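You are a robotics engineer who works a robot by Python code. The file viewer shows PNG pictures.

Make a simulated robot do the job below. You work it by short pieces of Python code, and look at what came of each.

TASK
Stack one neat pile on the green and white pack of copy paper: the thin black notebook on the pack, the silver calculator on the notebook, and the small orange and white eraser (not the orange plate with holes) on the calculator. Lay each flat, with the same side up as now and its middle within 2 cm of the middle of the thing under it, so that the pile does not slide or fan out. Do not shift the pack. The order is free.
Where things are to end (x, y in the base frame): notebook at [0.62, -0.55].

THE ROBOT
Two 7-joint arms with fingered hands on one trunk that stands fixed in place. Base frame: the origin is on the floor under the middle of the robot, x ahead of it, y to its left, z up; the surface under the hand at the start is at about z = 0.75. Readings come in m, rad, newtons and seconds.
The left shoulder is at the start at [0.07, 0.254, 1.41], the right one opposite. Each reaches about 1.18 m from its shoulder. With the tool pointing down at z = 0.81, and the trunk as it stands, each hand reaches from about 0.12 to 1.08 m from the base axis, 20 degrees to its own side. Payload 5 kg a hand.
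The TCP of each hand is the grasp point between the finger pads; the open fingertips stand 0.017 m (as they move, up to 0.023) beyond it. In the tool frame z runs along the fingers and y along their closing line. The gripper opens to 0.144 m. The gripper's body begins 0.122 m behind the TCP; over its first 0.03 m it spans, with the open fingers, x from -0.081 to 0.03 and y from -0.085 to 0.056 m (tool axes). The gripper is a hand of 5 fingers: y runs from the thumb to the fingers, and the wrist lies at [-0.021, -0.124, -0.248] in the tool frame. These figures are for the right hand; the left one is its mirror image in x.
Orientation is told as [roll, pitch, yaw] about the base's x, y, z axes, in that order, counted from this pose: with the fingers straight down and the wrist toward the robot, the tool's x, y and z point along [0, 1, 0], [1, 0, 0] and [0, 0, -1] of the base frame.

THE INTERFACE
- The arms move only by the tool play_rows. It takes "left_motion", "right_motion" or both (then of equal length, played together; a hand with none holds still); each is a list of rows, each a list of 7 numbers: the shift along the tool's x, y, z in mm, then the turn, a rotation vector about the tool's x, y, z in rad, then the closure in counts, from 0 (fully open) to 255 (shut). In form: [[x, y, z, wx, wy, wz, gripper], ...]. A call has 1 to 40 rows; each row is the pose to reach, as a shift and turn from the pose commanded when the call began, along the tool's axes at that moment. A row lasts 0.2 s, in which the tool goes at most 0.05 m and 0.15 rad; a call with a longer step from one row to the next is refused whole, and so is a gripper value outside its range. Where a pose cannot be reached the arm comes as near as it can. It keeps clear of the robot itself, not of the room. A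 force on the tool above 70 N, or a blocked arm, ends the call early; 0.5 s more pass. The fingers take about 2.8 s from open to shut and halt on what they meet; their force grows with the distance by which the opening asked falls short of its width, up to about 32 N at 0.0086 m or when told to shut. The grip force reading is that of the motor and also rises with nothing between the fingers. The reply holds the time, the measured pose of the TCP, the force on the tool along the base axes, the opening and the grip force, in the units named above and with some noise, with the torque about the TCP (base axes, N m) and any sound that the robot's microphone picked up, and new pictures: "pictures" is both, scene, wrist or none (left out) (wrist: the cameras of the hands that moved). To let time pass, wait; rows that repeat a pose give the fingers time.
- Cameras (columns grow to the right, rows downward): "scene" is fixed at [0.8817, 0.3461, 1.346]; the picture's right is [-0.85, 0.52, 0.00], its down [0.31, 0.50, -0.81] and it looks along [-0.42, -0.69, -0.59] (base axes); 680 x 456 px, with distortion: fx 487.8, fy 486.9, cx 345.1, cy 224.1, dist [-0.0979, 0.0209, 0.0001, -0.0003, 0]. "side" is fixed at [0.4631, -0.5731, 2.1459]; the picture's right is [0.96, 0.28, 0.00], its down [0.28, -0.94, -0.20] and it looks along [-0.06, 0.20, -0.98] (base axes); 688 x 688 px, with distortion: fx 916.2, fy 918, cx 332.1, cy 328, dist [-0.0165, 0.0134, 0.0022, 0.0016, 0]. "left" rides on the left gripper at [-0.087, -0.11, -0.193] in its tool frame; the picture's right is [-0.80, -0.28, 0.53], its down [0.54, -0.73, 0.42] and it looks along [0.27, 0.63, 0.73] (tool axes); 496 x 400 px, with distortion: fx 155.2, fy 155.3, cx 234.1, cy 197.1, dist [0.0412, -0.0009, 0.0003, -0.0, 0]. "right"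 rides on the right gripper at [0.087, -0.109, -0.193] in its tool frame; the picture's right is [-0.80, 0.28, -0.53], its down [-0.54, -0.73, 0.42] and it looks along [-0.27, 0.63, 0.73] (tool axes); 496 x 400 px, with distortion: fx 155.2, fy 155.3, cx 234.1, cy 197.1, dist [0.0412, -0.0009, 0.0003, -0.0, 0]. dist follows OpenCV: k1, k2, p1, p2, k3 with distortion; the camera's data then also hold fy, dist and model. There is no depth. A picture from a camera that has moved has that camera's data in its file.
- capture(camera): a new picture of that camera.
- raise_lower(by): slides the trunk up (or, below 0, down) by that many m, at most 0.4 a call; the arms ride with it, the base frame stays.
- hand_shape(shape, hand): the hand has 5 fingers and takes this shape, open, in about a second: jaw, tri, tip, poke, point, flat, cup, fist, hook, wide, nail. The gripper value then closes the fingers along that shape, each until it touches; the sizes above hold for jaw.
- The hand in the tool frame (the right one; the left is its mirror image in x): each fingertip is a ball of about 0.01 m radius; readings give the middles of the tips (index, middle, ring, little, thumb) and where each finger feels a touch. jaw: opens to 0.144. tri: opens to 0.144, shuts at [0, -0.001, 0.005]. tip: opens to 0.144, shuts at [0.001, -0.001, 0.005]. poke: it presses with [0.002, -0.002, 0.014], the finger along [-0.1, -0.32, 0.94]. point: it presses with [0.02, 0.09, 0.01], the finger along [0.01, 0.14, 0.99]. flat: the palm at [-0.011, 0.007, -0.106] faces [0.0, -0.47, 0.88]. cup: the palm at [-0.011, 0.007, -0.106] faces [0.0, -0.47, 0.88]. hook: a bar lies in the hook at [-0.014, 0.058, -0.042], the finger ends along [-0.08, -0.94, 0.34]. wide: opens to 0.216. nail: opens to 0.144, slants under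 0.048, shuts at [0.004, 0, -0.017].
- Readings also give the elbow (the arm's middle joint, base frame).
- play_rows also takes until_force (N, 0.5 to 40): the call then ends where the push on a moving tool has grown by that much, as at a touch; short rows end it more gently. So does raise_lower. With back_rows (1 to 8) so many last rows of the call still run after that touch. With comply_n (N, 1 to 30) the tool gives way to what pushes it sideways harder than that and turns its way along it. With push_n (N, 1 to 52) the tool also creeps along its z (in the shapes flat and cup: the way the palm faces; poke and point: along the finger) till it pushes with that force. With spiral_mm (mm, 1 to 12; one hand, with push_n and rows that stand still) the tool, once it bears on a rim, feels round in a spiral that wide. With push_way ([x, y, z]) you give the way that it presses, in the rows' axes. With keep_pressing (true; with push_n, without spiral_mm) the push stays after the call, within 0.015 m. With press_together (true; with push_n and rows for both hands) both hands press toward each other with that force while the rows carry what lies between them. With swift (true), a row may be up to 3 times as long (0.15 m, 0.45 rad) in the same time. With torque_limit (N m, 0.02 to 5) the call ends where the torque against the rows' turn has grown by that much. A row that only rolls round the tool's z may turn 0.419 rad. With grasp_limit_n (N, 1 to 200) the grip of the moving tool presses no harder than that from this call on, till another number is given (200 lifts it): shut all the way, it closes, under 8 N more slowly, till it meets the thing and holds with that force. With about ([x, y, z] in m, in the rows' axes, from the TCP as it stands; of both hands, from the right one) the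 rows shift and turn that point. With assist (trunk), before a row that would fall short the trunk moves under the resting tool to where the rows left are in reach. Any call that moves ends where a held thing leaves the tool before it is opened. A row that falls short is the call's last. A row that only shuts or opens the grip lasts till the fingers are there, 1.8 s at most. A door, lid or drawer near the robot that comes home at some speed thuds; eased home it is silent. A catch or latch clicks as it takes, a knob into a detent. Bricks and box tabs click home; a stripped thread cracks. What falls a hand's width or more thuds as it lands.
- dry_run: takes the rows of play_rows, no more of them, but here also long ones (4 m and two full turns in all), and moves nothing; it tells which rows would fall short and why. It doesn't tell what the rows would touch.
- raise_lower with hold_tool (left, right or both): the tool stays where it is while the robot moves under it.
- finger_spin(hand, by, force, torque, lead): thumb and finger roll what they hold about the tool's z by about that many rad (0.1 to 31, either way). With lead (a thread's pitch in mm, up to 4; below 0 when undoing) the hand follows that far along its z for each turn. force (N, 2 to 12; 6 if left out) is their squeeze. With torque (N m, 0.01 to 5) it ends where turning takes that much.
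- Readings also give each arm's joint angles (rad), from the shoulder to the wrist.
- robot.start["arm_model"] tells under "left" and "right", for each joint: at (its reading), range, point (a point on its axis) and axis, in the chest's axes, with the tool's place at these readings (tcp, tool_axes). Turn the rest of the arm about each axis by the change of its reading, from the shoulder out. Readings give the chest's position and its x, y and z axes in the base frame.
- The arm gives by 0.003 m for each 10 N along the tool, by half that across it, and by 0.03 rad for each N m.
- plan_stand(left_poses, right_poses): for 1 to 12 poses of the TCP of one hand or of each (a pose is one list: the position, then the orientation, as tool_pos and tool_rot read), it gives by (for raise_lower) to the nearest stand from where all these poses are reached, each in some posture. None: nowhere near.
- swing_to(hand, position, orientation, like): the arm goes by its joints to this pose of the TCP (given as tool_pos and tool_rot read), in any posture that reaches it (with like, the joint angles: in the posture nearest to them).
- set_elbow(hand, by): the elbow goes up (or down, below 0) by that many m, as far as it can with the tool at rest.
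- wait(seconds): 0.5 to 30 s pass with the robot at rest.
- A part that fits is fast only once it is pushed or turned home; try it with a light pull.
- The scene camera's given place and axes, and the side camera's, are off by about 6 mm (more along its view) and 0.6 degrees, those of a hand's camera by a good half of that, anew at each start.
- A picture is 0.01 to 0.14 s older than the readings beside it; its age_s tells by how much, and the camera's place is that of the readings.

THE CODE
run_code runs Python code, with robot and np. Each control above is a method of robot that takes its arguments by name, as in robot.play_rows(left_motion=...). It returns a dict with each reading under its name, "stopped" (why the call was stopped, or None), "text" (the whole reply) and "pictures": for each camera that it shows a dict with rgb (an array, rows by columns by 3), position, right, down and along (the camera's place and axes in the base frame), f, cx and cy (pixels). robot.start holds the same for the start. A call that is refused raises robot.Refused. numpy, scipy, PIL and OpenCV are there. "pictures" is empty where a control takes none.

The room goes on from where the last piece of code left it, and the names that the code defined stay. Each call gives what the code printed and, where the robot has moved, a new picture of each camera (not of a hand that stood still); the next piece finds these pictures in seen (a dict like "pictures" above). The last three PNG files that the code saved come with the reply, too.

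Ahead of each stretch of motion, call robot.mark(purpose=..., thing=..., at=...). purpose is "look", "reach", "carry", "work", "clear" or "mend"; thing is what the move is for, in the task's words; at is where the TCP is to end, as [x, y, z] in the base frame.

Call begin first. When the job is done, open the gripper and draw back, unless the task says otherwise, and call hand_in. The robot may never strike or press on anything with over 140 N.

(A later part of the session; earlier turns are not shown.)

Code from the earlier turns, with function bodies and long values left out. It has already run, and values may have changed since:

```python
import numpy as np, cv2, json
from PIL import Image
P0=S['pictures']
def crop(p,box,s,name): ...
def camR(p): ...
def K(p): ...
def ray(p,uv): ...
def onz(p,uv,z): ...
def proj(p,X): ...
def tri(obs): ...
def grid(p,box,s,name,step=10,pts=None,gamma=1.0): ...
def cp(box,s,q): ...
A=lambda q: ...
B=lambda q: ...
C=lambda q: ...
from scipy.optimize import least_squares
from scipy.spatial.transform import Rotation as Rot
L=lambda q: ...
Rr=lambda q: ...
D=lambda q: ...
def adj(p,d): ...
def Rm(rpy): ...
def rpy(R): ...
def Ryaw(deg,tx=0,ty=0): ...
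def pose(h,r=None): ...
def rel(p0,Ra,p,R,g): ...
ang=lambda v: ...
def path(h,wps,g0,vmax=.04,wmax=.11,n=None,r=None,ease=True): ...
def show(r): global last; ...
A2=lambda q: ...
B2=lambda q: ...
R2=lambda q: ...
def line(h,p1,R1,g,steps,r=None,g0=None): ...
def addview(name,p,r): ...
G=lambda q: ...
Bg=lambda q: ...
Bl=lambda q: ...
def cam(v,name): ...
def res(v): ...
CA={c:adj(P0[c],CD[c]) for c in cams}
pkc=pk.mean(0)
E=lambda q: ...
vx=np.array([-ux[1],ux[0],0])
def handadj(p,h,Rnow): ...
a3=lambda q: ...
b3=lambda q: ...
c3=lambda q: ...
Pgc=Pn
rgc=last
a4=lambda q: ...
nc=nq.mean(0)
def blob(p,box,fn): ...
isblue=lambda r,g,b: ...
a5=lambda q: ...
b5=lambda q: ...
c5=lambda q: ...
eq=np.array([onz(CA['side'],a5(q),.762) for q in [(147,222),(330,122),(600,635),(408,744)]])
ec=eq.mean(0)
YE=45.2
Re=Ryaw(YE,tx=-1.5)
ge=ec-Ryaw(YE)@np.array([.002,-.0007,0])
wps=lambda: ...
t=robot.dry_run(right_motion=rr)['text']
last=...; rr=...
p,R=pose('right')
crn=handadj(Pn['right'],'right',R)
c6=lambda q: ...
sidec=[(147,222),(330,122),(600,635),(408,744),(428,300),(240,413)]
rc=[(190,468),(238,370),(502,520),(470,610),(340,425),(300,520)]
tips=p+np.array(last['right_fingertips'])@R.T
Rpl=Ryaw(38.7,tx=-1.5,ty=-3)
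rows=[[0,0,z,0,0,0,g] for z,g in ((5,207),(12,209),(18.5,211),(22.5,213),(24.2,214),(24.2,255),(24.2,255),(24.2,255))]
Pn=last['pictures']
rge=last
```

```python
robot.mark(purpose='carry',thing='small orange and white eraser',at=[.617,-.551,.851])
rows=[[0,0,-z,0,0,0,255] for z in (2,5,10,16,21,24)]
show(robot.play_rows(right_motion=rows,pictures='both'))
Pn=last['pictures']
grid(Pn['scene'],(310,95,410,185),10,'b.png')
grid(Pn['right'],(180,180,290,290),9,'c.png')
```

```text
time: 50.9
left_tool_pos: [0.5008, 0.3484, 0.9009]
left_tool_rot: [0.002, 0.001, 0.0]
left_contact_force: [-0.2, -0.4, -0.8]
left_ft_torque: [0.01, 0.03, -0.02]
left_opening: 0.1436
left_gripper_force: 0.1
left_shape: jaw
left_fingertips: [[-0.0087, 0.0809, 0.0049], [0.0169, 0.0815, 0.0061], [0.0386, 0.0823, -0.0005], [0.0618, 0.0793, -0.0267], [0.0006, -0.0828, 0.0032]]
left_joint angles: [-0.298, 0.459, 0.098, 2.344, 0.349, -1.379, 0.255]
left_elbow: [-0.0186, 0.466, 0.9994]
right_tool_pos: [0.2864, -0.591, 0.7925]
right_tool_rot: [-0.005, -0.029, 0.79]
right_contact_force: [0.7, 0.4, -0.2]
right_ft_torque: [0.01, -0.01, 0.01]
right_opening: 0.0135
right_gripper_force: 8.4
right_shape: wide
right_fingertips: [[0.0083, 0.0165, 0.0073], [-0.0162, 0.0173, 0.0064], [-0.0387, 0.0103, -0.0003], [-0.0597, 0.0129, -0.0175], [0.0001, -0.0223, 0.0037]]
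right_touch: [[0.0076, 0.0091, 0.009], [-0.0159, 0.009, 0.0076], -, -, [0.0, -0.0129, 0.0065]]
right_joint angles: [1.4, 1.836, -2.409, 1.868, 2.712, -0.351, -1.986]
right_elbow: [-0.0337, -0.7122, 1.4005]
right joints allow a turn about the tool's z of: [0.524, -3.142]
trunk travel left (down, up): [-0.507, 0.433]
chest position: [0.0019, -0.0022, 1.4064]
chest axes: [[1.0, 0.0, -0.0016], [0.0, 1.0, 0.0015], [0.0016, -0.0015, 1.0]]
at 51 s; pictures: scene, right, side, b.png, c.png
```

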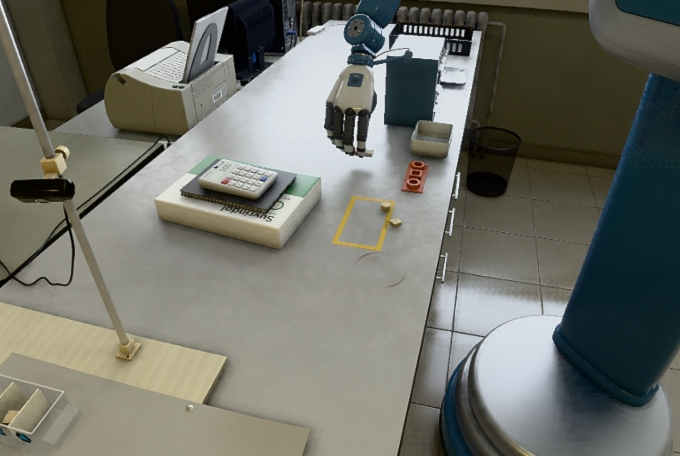

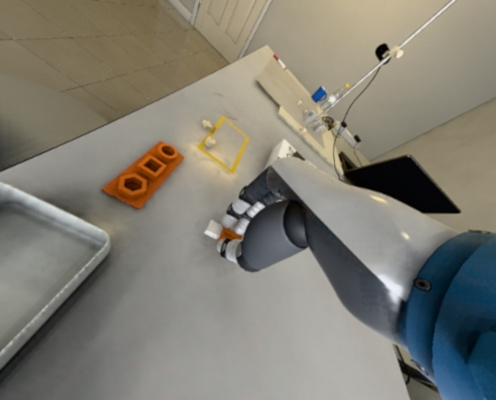

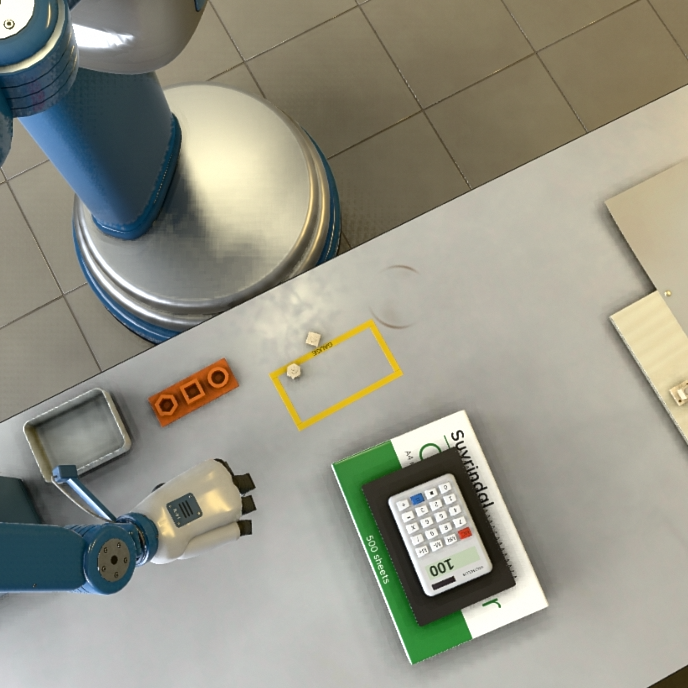

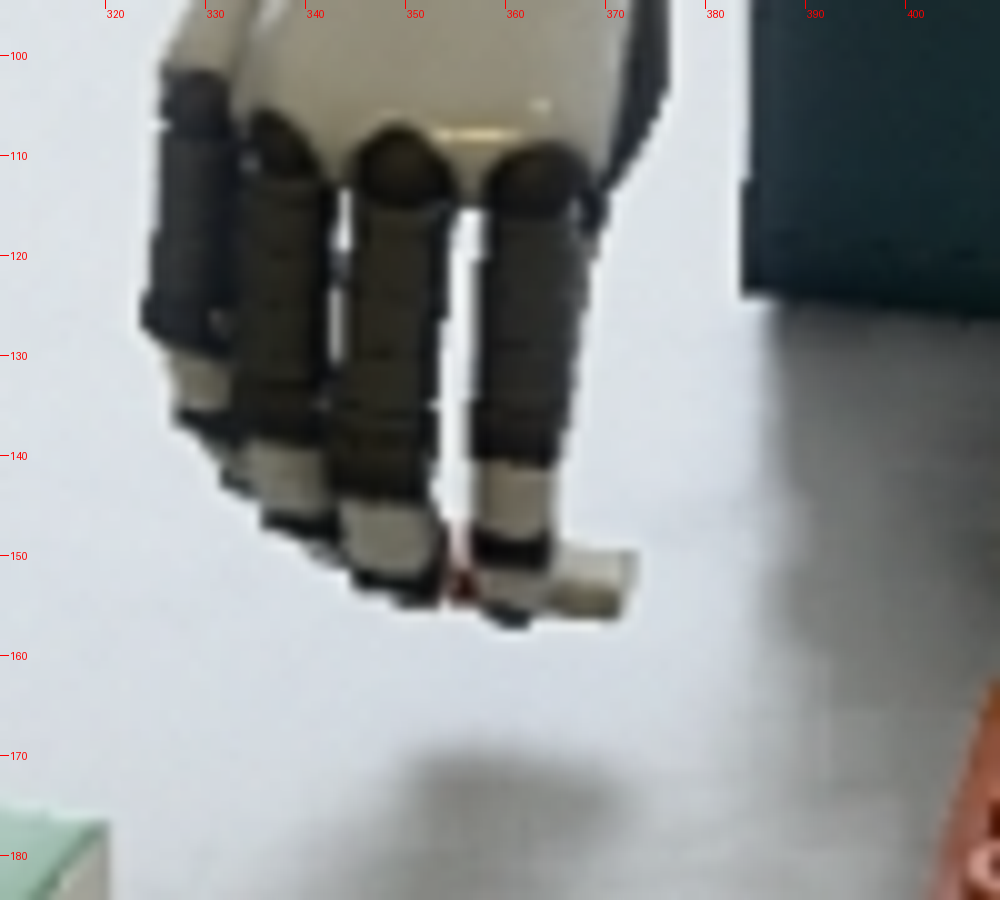

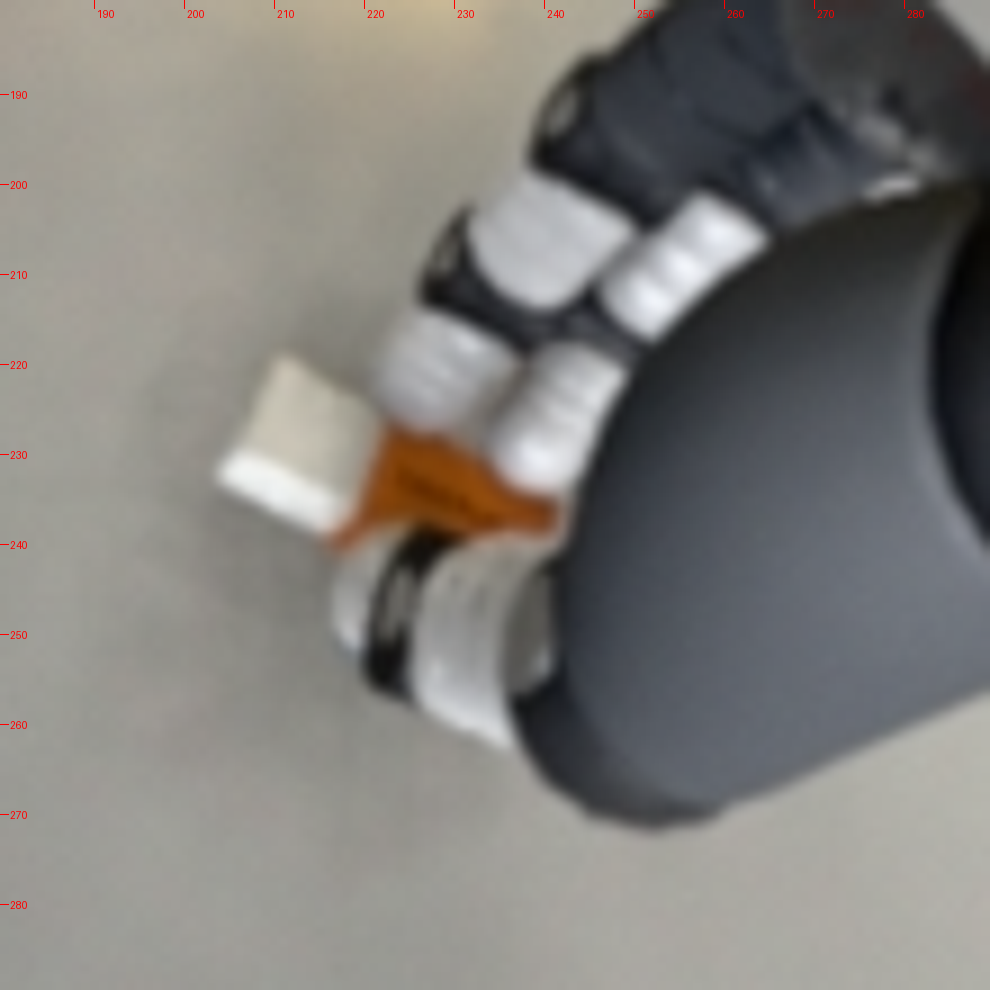

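```python
a7=lambda q:cp((370,460),7,q);b7=lambda q:cp((185,145),10,q)
KK={'plus':((234,314),(832,283)),'dot':((432,232),(737,385)),'zero':((528,191),(687,438)),'seven':((634,433),(470,377)),'five':((498,393),(597,346)),'red':((668,513),(405,358)),'X':((302,473),(692,247))}
KX={}
for k,(a,b) in KK.items():
    X,e=tri([(CA['side'],a7(a)),(CA['scene'],b7(b))]);KX[k]=X;print(k,X,e)
k8=onz(CA['side'],a7((533,474)),.8317);k9=onz(CA['side'],a7((433,516)),.8317)
YK=ang(KX['zero']-KX['plus']);print(k8,k9,YK,ang(KX['zero']-KX['seven'])-90)
k89=(k8+k9)/2;ccal=k89-.005*vx;print('calculator middle',ccal,ccal-nc)
YK=38.8
Rrel=Ryaw(YE).T@pose('right',rge)[1]
Rpl=Ryaw(YK,ty=-3.2)@Rrel
eb=np.array([.0018,-.0025,.0187])   # middle of the eraser's underside in the tool frame
spot=k89-.002*vx;spot[2]=.8318
tp=spot-Rpl@eb;print('tcp',tp)
p,R=pose('right')
rr=path('right',[([.33,-.586,.835],R,255),([.44,-.574,.872],Ryaw(43,ty=-1.2)@Rrel,255),([tp[0]-.03,tp[1]-.003,.874],Rpl,255),(tp+[0,0,.010],Rpl,255)],255,vmax=.026)
t=robot.dry_run(right_motion=rr)['text'];print(len(rr),t)
if 'fall short' not in t:
    robot.mark(purpose='carry',thing='small orange and white eraser',at=list(tp))
    show(robot.play_rows(right_motion=rr,pictures='both'))
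    Pn=last['pictures']
    grid(Pn['scene'],(185,125,300,215),10,'b.png')
    grid(Pn['right'],(150,170,290,300),8,'c.png')
```

```text
plus [ 0.5581 -0.5287  0.8313] [array([0.2, 0.2]), array([ 0.2, -0. ])]
dot [ 0.5918 -0.5016  0.8303] [array([-0., -0.]), array([-0., -0.])]
zero [ 0.6084 -0.4883  0.8296] [array([0., 0.]), array([ 0., -0.])]
seven [ 0.6405 -0.5285  0.8336] [array([-0., -0.]), array([-0., -0.])]
five [ 0.6125 -0.5286  0.8324] [array([-0.1, -0.1]), array([-0.1, -0. ])]
red [ 0.6505 -0.5416  0.8346] [array([-0.3, -0.2]), array([-0.2, -0. ])]
X [ 0.5794 -0.555   0.8338] [array([0.3, 0.2]), array([ 0.2, -0. ])]
[ 0.6235 -0.5419  0.8317] [ 0.6065 -0.5555  0.8317] 38.807609373019936 38.56860225513887
calculator middle [ 0.6181 -0.5526  0.8317] [0.0004 0.0017 0.0189]
tcp [ 0.6182 -0.5496  0.8506]
18 every row is in reach
right fingertips at the last pose, as now bent (base frame): [[0.627, -0.534, 0.853], [0.643, -0.552, 0.855], [0.651, -0.574, 0.862], [0.666, -0.588, 0.881], [0.602, -0.564, 0.855]]
time: 54.8
left_tool_pos: [0.5009, 0.3483, 0.9009]
left_tool_rot: [0.002, 0.001, 0.0]
left_contact_force: [-0.7, 0.2, 0.6]
left_ft_torque: [0.04, 0.0, 0.02]
left_opening: 0.1436
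left_gripper_force: 0.1
left_shape: jaw
left_fingertips: [[-0.0087, 0.0809, 0.0049], [0.0169, 0.0815, 0.0061], [0.0386, 0.0823, -0.0005], [0.0618, 0.0793, -0.0267], [0.0006, -0.0828, 0.0032]]
left_joint angles: [-0.305, 0.457, 0.098, 2.346, 0.347, -1.372, 0.253]
left_elbow: [-0.0219, 0.462, 0.998]
right_tool_pos: [0.6194, -0.5501, 0.8596]
right_tool_rot: [-0.054, -0.028, 0.68]
right_contact_force: [-0.6, -0.6, -1.0]
right_ft_torque: [-0.02, 0.02, -0.01]
right_opening: 0.0129
right_gripper_force: 8.1
right_shape: wide
right_fingertips: [[0.0086, 0.0143, 0.0064], [-0.0162, 0.0173, 0.0064], [-0.0387, 0.0103, -0.0003], [-0.0597, 0.0129, -0.0175], [0.0004, -0.0221, 0.0047]]
right_touch: [[0.0072, 0.0079, 0.0078], [-0.0166, 0.0092, 0.0081], -, -, [-0.0002, -0.0135, 0.0074]]
right_joint angles: [1.1, 1.403, -1.71, 1.653, 1.963, -0.372, -0.843]
right_elbow: [0.1658, -0.7077, 1.3526]
right joints allow a turn about the tool's z of: [0.0, -2.793]
trunk travel left (down, up): [-0.507, 0.433]
chest position: [0.0034, -0.0019, 1.4102]
chest axes: [[1.0, 0.0, -0.0032], [0.0, 1.0, 0.0014], [0.0032, -0.0014, 1.0]]
at 55 s; pictures: scene, right, side, b.png, c.png
```

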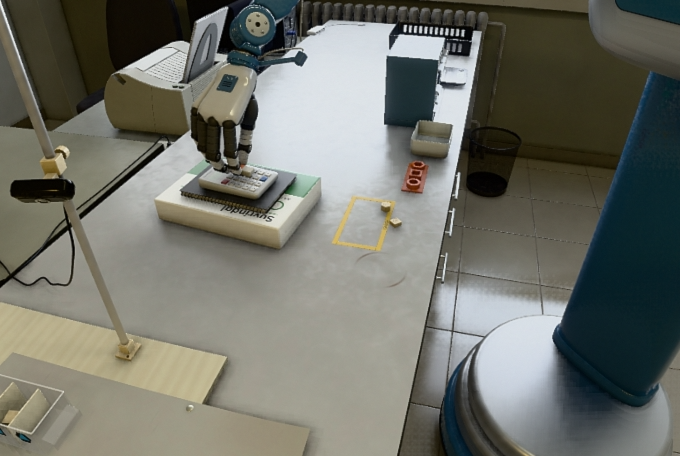

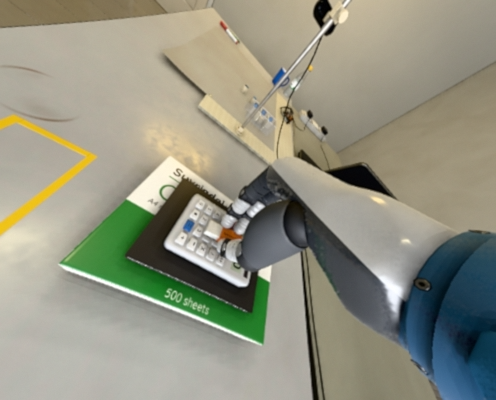

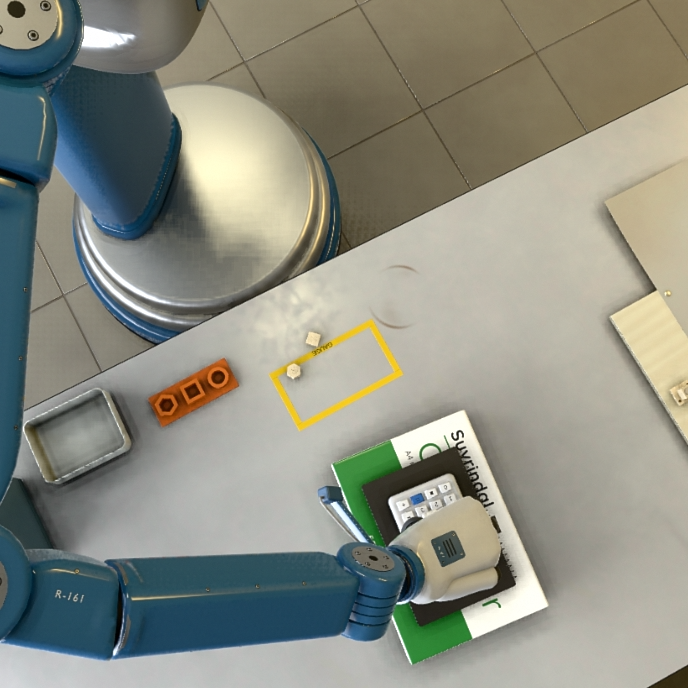

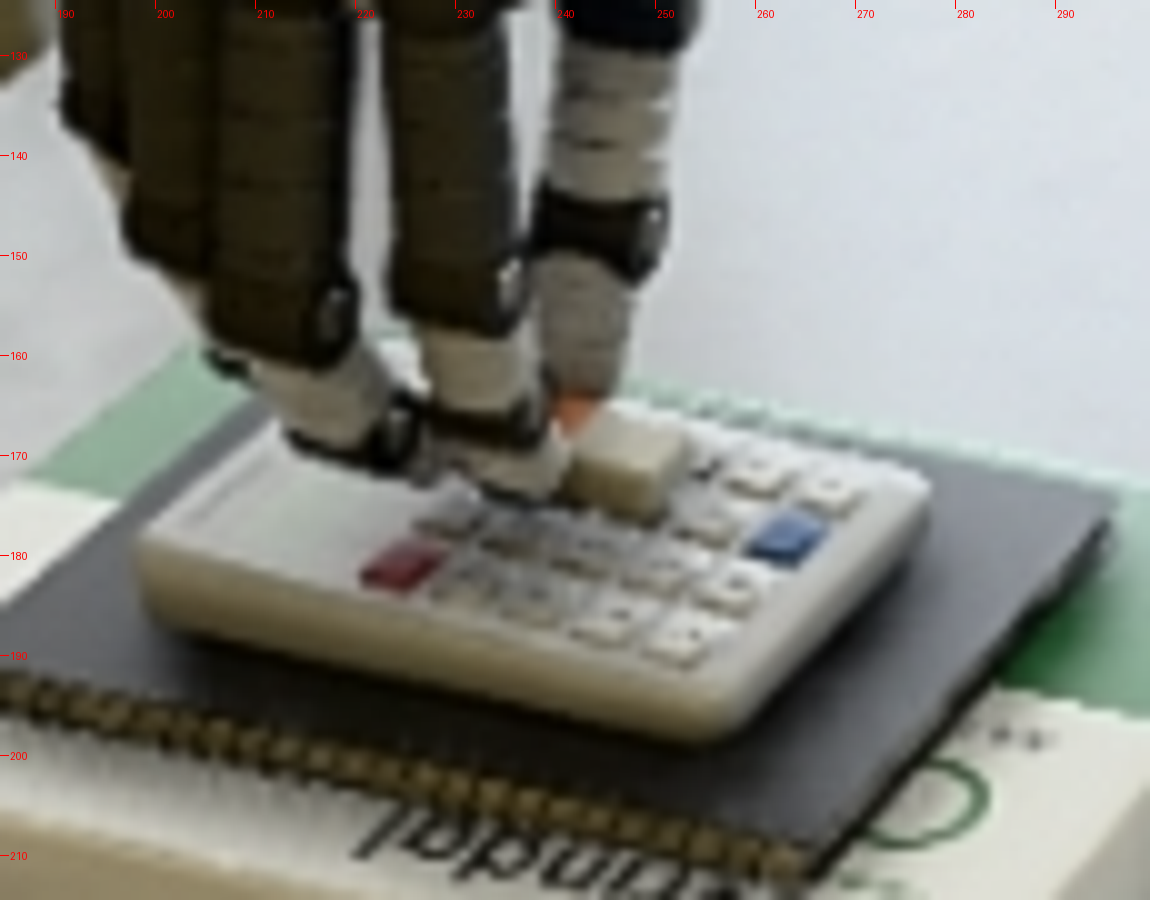

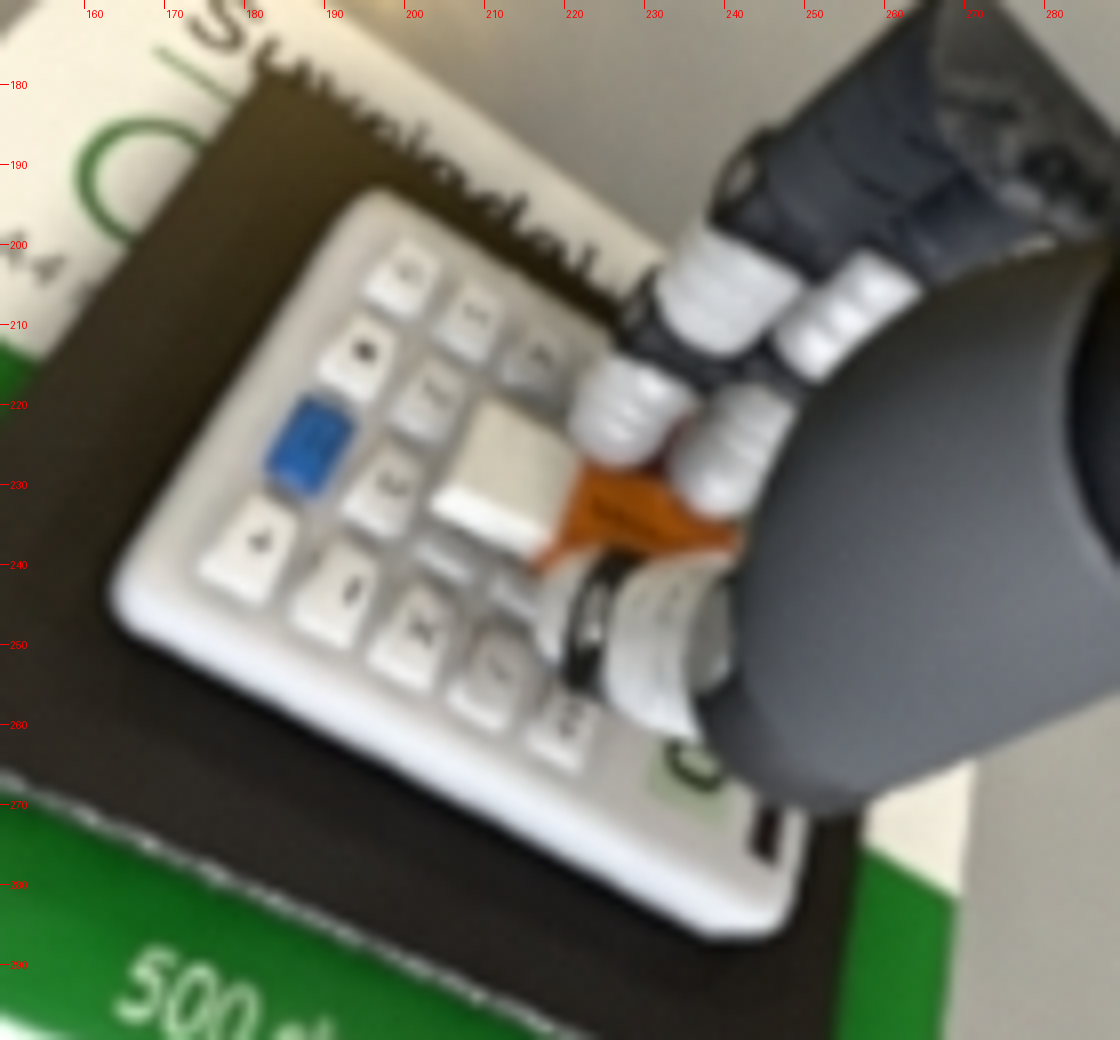

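```python
p,R=pose('right');crn=handadj(Pn['right'],'right',R)
c8=lambda q:cp((150,170),8,q);b8=lambda q:cp((185,125),10,q)
HK={'plus':(261,541),'dot':(365,352),'zero':(408,272),'X':(421,631)}
for k,q in HK.items():
    X,e=tri([(CA['side'],a7(KK[k][0])),(CA['scene'],b7(KK[k][1])),(crn,c8(q))]);X2,e2=tri([(CA['scene'],b7(KK[k][1])),(crn,c8(q))]);print(k,X,e,X2,R.T@(X2-p))
for nm,a,b in [('top far',(487,395),(655,470)),('top near',(443,492),(692,440))]:
    X,e=tri([(crn,c8(a)),(CA['scene'],b8(b))]);print(nm,X,e,R.T@(X-p))
# PnP of key layout in the hand camera: held on the table (known gap) against now
lay={'plus':(-.0647,.0514),'dot':(-.0216,.0514),'zero':(0,.0514),'X':(-.0647,.0172),'three':(-.0431,.0343),'two':(-.0216,.0343),'one':(0,.0343),'four':(0,.0172),'sl':(-.0647,0),'Mp':(-.0647,-.0171)}
now=dict(plus=(261,541),dot=(365,352),zero=(408,272),X=(421,631),three=(395,487),two=(432,393),one=(476,316),four=(543,356),sl=(499,675),Mp=(571,720))
then=dict(plus=(325,494),dot=(410,343),zero=(447,279),X=(459,565),three=(434,448),two=(468,377),one=(502,313),four=(552,347),sl=(522,599),Mp=(587,628))
c9=lambda q:cp((130,150),6,q)
def pnp(cam,pts,f,r):
    p,R=pose('right',r);M=np.array([[lay[k][1]+.002,lay[k][0]+.0323,0] for k in pts]);U=np.array([f(pts[k]) for k in pts])
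    s=least_squares(lambda v:(proj(cam,p+(M@Rot.from_rotvec(v[3:]).as_matrix().T+v[:3])@R.T)-U).ravel(),[0,0,.01,0,0,0])
    return s.x[:3],np.degrees(s.x[3:]),np.sqrt(np.mean(s.fun**2)),p+R@s.x[:3]
print(pnp(handadj(Pgc['right'],'right',pose('right',rgc)[1]),then,c9,rgc))
print(pnp(crn,now,c8,last))
```

```text
plus [ 0.5584 -0.5291  0.8315] [array([0.4, 0.5]), array([-0.1, -0.1]), array([-0.7, -0.2])] [ 0.5588 -0.5295  0.8313] [ 0.0555 -0.035   0.0243]
dot [ 0.5922 -0.5021  0.8304] [array([0.2, 0.4]), array([-0.3, -0.1]), array([-0.7, -0.3])] [ 0.5923 -0.5025  0.8303] [0.0555 0.008  0.0266]
zero [ 0.6089 -0.4886  0.83  ] [array([0.3, 0.3]), array([-0.3, -0.2]), array([-0.7, -0.1])] [ 0.6092 -0.4888  0.83  ] [0.0557 0.0297 0.0275]
X [ 0.5794 -0.5557  0.8335] [array([0.1, 0.7]), array([ 0.2, -0.1]), array([-0.3, -0.4])] [ 0.5796 -0.5564  0.8332] [ 0.0215 -0.0357  0.0243]
top far [ 0.6005 -0.5219  0.851 ] [array([-0.6, -0. ]), array([-0.4, -0.2])] [0.0342 0.0028 0.0069]
top near [ 0.5865 -0.5355  0.8472] [array([-0.2, -0. ]), array([-0.1, -0.1])] [ 0.0326 -0.0167  0.0102]
(array([ 0.0067, -0.0003,  0.0014]), array([-0.1808, -2.4587,  0.0565]), np.float64(0.19851394163389124), array([ 0.6396, -0.0427,  0.7686]))
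(array([ 0.002 , -0.0042,  0.0249]), array([2.7899, 2.1005, 0.5939]), np.float64(0.23485348787200247), array([ 0.6163, -0.5518,  0.8345]))
at 55 s; pictures: none, as the robot has not moved
```

```python
rows=[[0,y,z,0,0,0,255] for y,z in ((-.6,2),(-1.2,3.8),(-1.5,5.1),(-1.5,5.9),(-1.5,6.4),(-1.5,6.7),(-1.5,6.7))]
show(robot.play_rows(right_motion=rows,until_force=1.5,pictures='both'))
Pn=last['pictures']
grid(Pn['scene'],(185,125,300,215),10,'b.png')
grid(Pn['right'],(150,170,290,300),8,'c.png')
```

```text
time: 56.4
left_tool_pos: [0.5009, 0.3483, 0.9009]
left_tool_rot: [0.002, 0.001, 0.0]
left_contact_force: [0.5, 0.2, 1.2]
left_ft_torque: [-0.01, -0.02, 0.02]
left_opening: 0.1436
left_gripper_force: 0.1
left_shape: jaw
left_fingertips: [[-0.0087, 0.0809, 0.0049], [0.0169, 0.0815, 0.0061], [0.0386, 0.0823, -0.0005], [0.0618, 0.0793, -0.0267], [0.0006, -0.0828, 0.0032]]
left_joint angles: [-0.305, 0.457, 0.098, 2.344, 0.347, -1.372, 0.253]
left_elbow: [-0.0219, 0.462, 0.998]
right_tool_pos: [0.6179, -0.5513, 0.8525]
right_tool_rot: [-0.061, -0.029, 0.679]
right_contact_force: [0.4, 1.1, -0.2]
right_ft_torque: [0.0, 0.03, -0.02]
right_opening: 0.013
right_gripper_force: 7.9
right_shape: wide
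right_fingertips: [[0.0086, 0.0143, 0.0064], [-0.0153, 0.0167, 0.0053], [-0.0387, 0.0103, -0.0003], [-0.0597, 0.0129, -0.0175], [0.0004, -0.0221, 0.0047]]
right_touch: [[0.008, 0.0087, 0.0075], [-0.0163, 0.009, 0.0075], -, -, [-0.0009, -0.0142, 0.0078]]
right_joint angles: [1.084, 1.395, -1.707, 1.642, 1.979, -0.36, -0.864]
right_elbow: [0.1704, -0.7087, 1.3497]
right joints allow a turn about the tool's z of: [0.0, -2.618]
trunk travel left (down, up): [-0.507, 0.433]
chest position: [0.0033, -0.0018, 1.4102]
chest axes: [[1.0, 0.0, -0.0031], [0.0, 1.0, 0.0014], [0.0031, -0.0014, 1.0]]
at 56 s; pictures: scene, right, side, b.png, c.png
```

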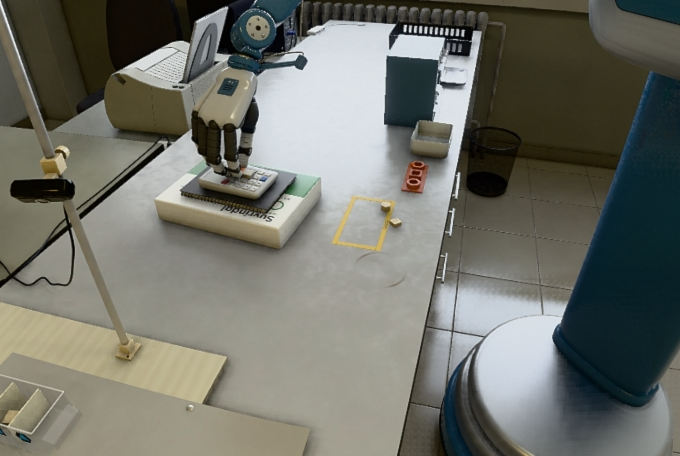

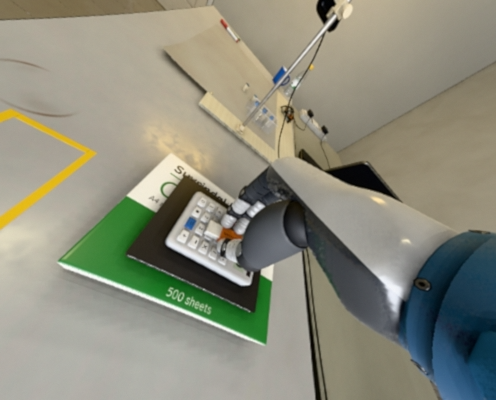

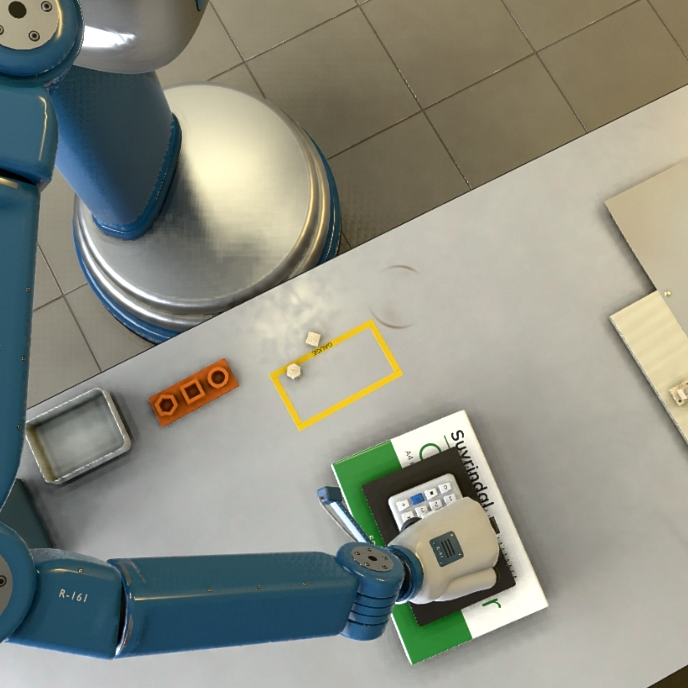

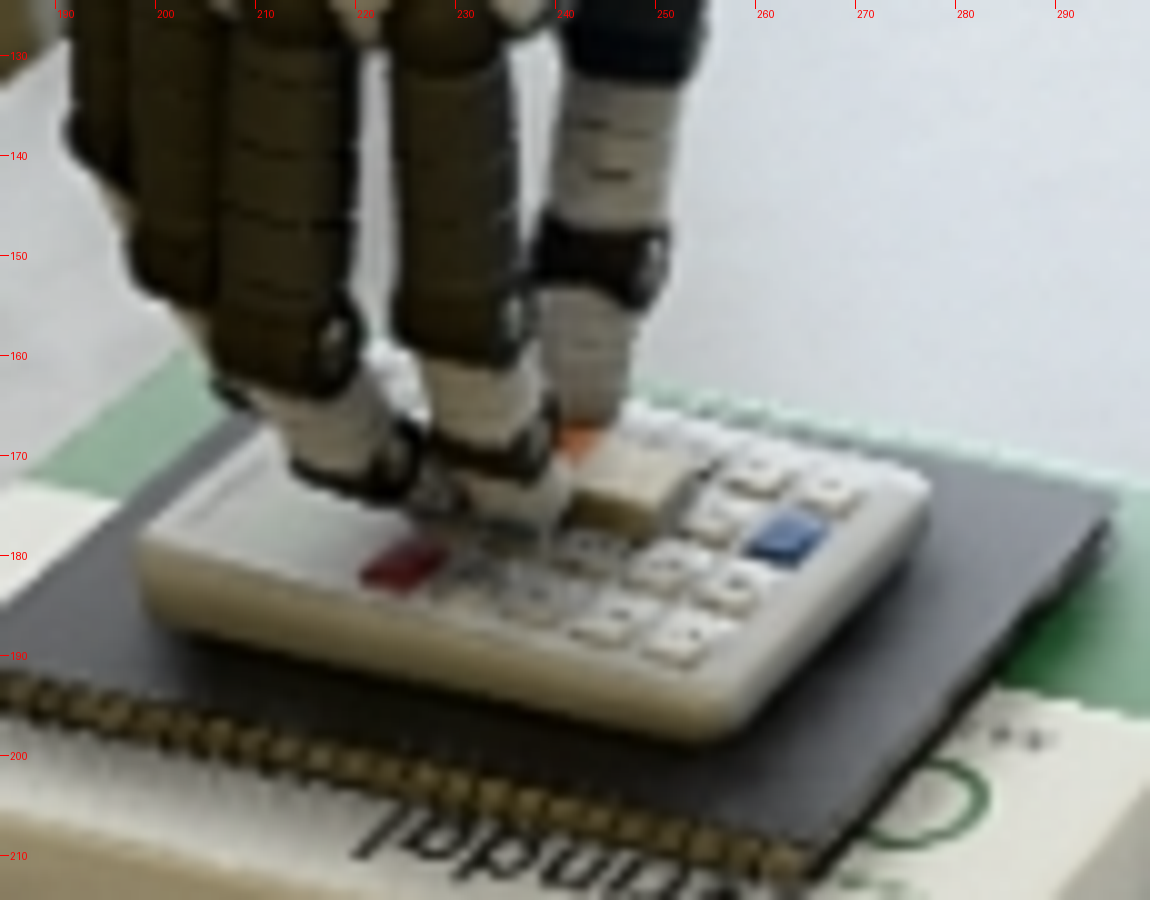

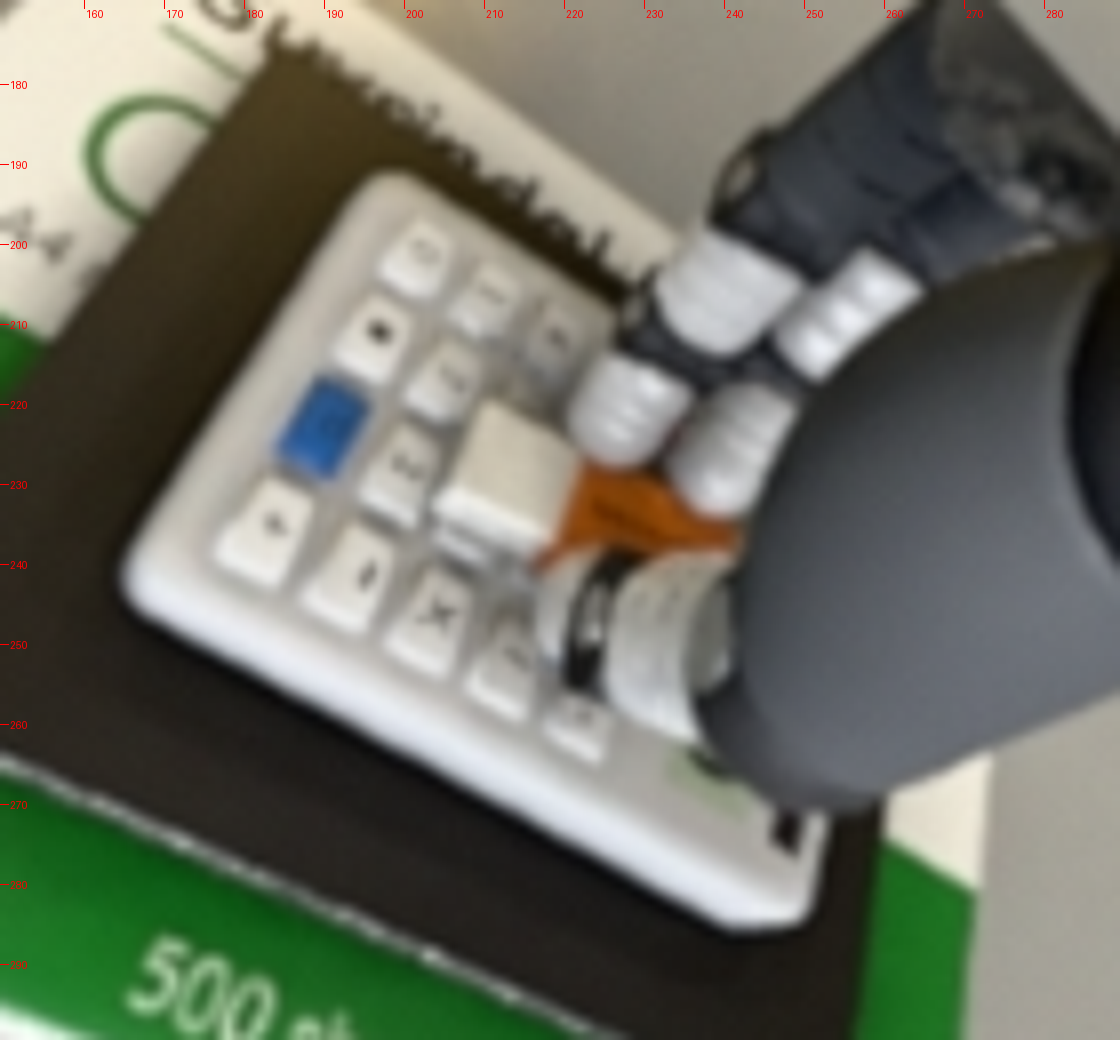

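```python
p,R=pose('right')
end=[.45,-.44,.945]
wps=lambda:[(p+[0,0,.035],R,212),([.56,-.515,.925],Ryaw(33),130),(end,Ryaw(25),30)]
rr=path('right',wps(),216,vmax=.026)
t=robot.dry_run(right_motion=rr)['text'];print(len(rr),t)
if 'fall short' not in t:
    robot.mark(purpose='clear',thing='small orange and white eraser',at=end)
    r=robot.play_rows(right_motion=[[0,0,0,0,0,0,216]]);print(r['right_opening'],r['right_contact_force'],r['stopped'],r.get('right_touch'))
    last=r
    if r['right_opening']>.030:
        rr=path('right',wps(),216,vmax=.026)
        rr[-1][6]=0.;rr[-2][6]=10.
        show(robot.play_rows(right_motion=rr,pictures='both'))
        Pn=last['pictures']
        grid(Pn['scene'],(145,135,335,255),7,'b.png')
        sF=robot.capture(camera='side')['pictures']['side']
        grid(sF,(320,400,560,680),4,'a.png')
        grid(sF,(370,460,510,610),7,'c.png',gamma=1.2)
```

```text
12 every row is in reach
right fingertips at the last pose, as now bent (base frame): [[0.461, -0.426, 0.94], [0.473, -0.447, 0.941], [0.476, -0.471, 0.946], [0.488, -0.489, 0.963], [0.43, -0.449, 0.941]]
0.034 [0.1, 0.4, 0.0] None None
time: 60.7
left_tool_pos: [0.5009, 0.3483, 0.9009]
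left_tool_rot: [0.002, 0.001, 0.0]
left_contact_force: [-0.2, -0.7, 0.8]
left_ft_torque: [-0.03, 0.02, 0.0]
left_opening: 0.1436
left_gripper_force: 0.0
left_shape: jaw
left_fingertips: [[-0.0087, 0.0809, 0.0049], [0.0169, 0.0815, 0.0061], [0.0386, 0.0823, -0.0005], [0.0618, 0.0793, -0.0267], [0.0006, -0.0828, 0.0032]]
left_joint angles: [-0.298, 0.459, 0.098, 2.347, 0.349, -1.382, 0.257]
left_elbow: [-0.0189, 0.4622, 0.9981]
right_tool_pos: [0.4512, -0.4393, 0.9458]
right_tool_rot: [-0.002, -0.004, 0.437]
right_contact_force: [0.5, 0.8, -0.1]
right_ft_torque: [0.0, 0.04, 0.0]
right_opening: 0.0899
right_gripper_force: 0.0
right_shape: wide
right_fingertips: [[0.0089, 0.0571, 0.006], [-0.0143, 0.0563, 0.0051], [-0.0387, 0.0567, 0.0], [-0.0602, 0.0574, -0.0182], [0.0001, -0.0566, 0.0041]]
right_joint angles: [1.138, 1.717, -1.775, 2.306, 0.808, -0.461, 0.517]
right_elbow: [0.0343, -0.7244, 1.4129]
right joints allow a turn about the tool's z of: [2.269, 0.0]
trunk travel left (down, up): [-0.507, 0.433]
chest position: [0.0026, -0.0006, 1.4065]
chest axes: [[1.0, 0.0, -0.0022], [0.0, 1.0, 0.0011], [0.0022, -0.0011, 1.0]]
at 61 s; pictures: scene, right, side, b.png, a.png, c.png
```

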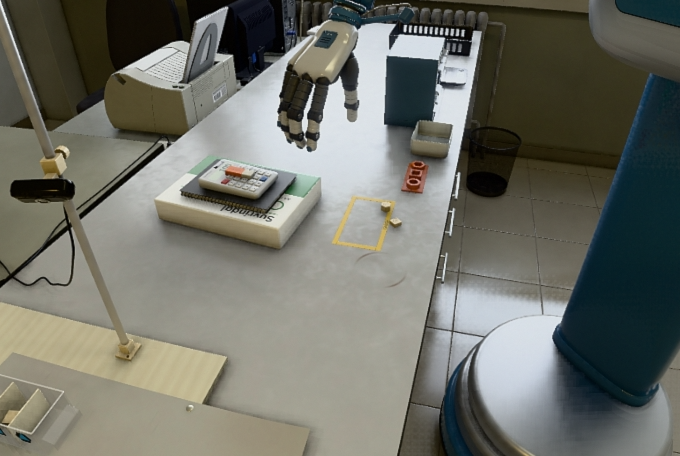

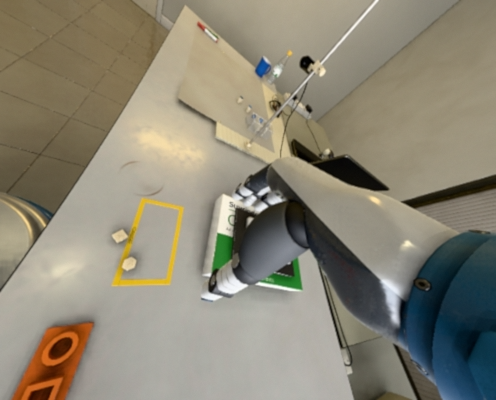

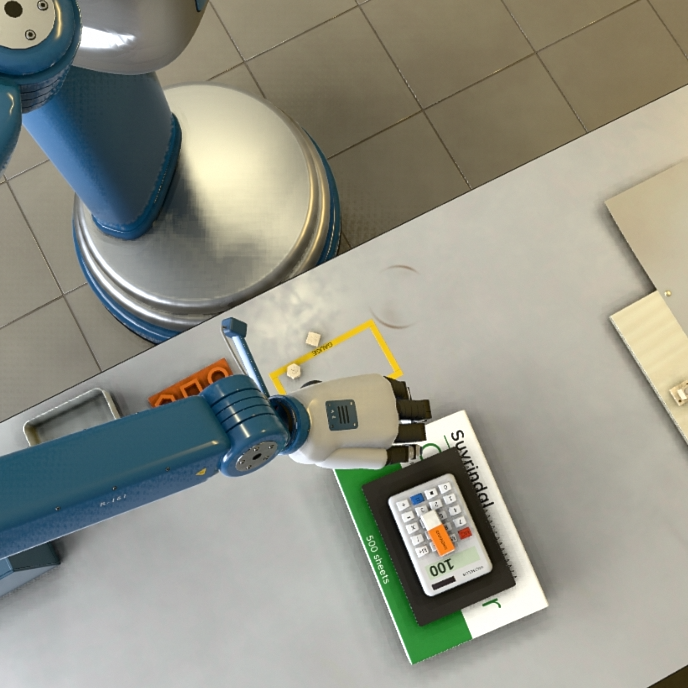

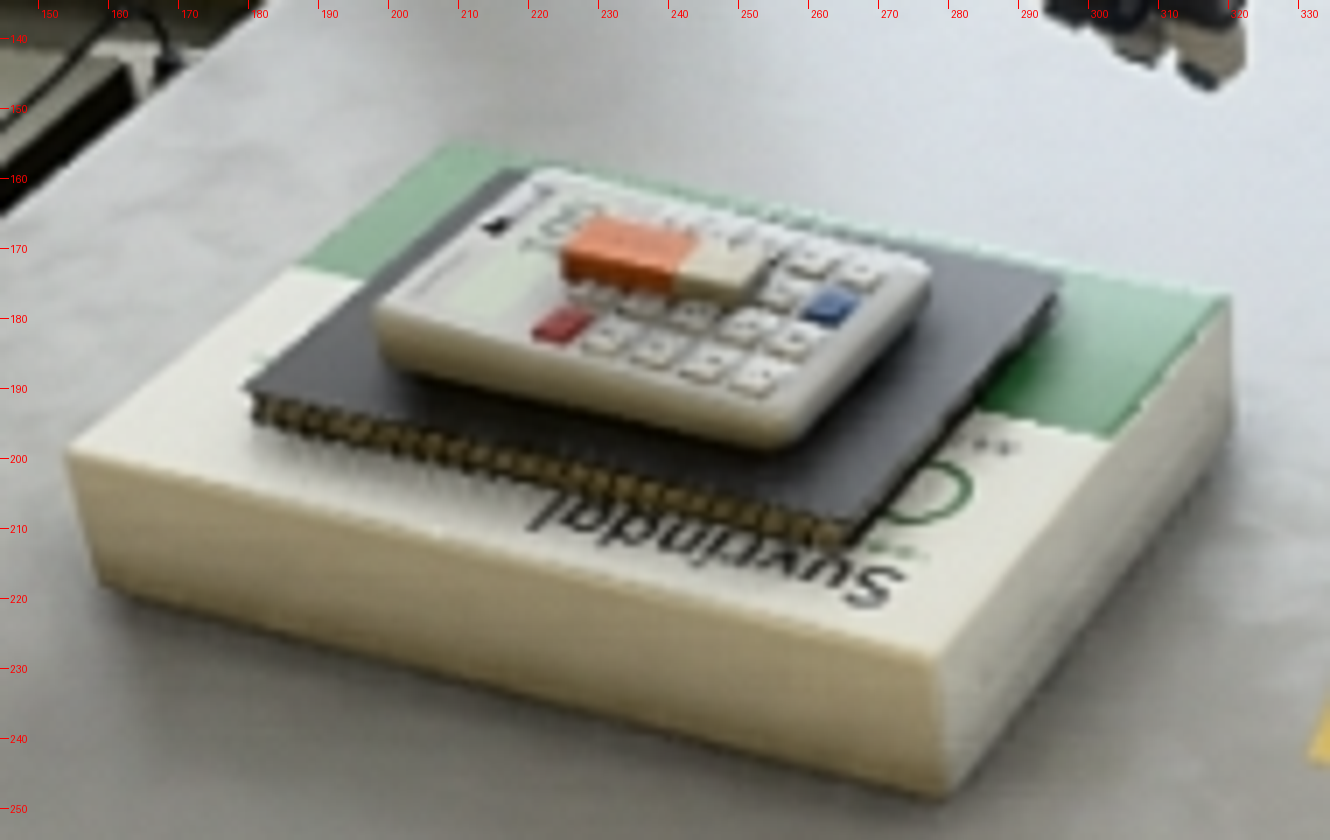

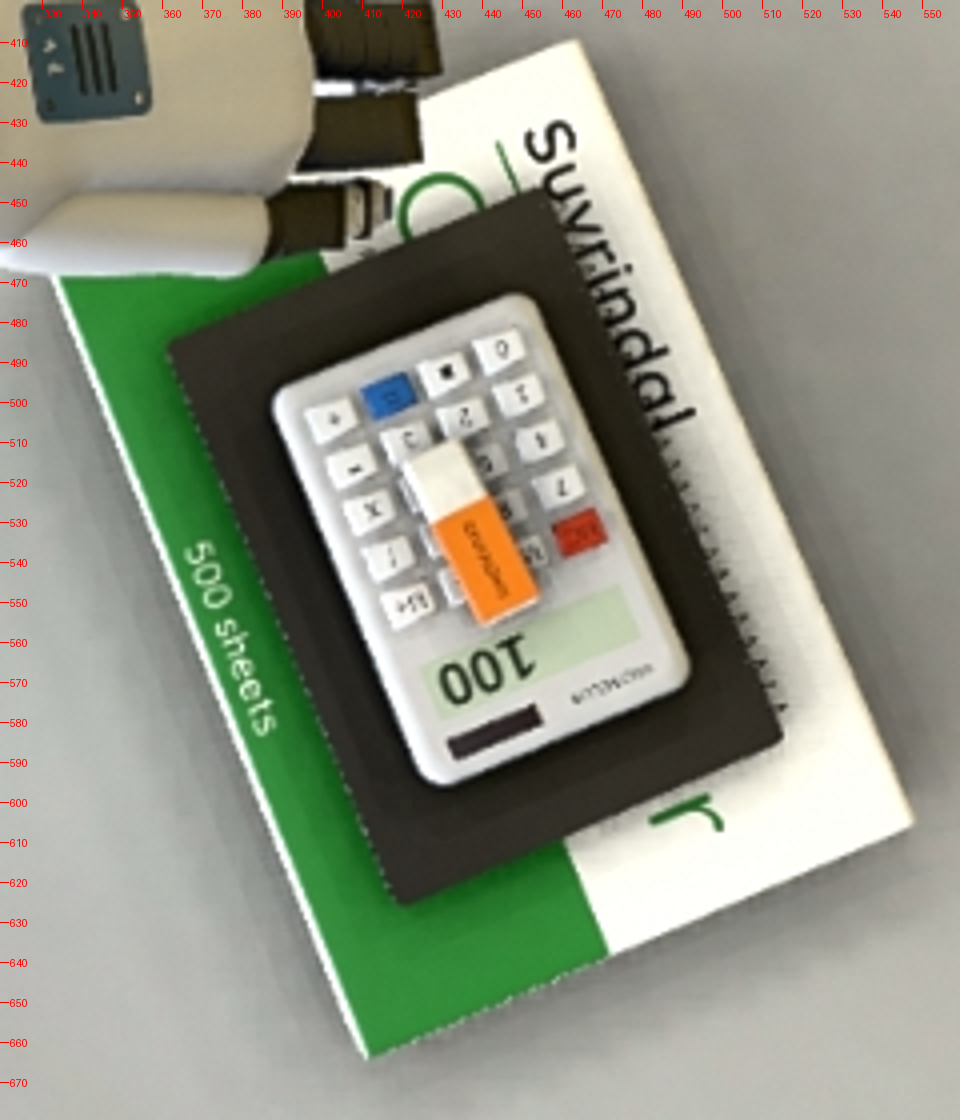

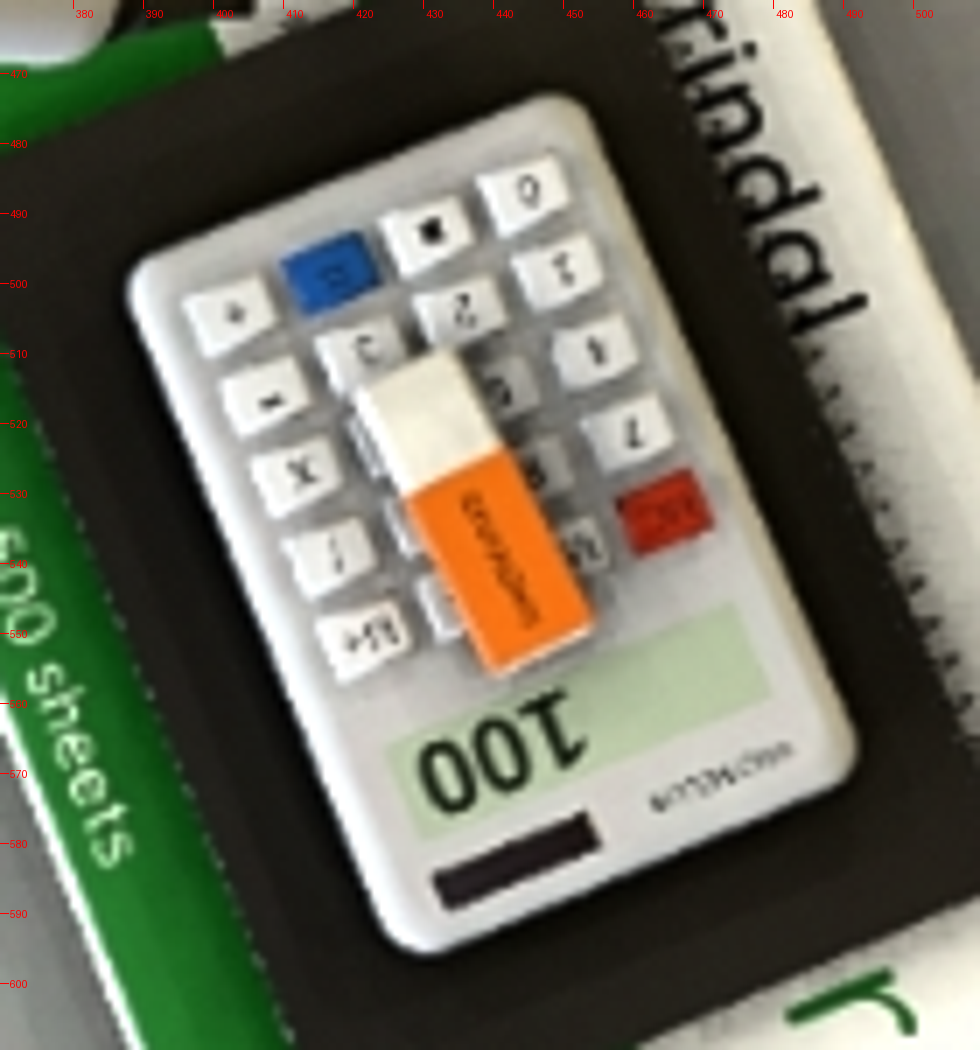

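```python
r=robot.wait(seconds=1.5);print(r['right_opening'],r['right_tool_pos'])
s3=robot.capture(camera='side')['pictures']['side'];sc3=robot.capture(camera='scene')['pictures']['scene']
d=np.abs(s3['rgb'].astype(float)-sF['rgb']).max(2);print('changed pixels on the pile',(d[470:630,360:520]>40).sum())
e4=np.array([onz(CA['side'],a7(q),.845) for q in [(355,385),(452,345),(597,628),(495,679)]]).mean(0)
print('notebook',nc[:2],'to pack mm',1000*np.linalg.norm((nc-pkc)[:2]))
print('calculator to notebook mm',1000*np.linalg.norm((ccal-nc)[:2]),'eraser to calculator mm',1000*np.linalg.norm((e4-ccal)[:2]))
Image.fromarray(np.hstack([P0['scene']['rgb'],sc3['rgb']])).save('a.png')
Image.fromarray(np.clip(np.abs(sc3['rgb'].astype(float)-P0['scene']['rgb'])*2,0,255).astype(np.uint8)).save('b.png')
Image.fromarray(np.clip(np.abs(s3['rgb'].astype(float)-P0['side']['rgb'])*2,0,255).astype(np.uint8)).save('c.png')
```

```text
0.2153 [0.4511, -0.4393, 0.9457]
changed pixels on the pile 0
notebook [ 0.6177 -0.5543] to pack mm 2.5989874358680636
calculator to notebook mm 1.7022833709075709 eraser to calculator mm 5.630030790832755
at 64 s; pictures: scene, right, side, a.png, b.png, c.png
```

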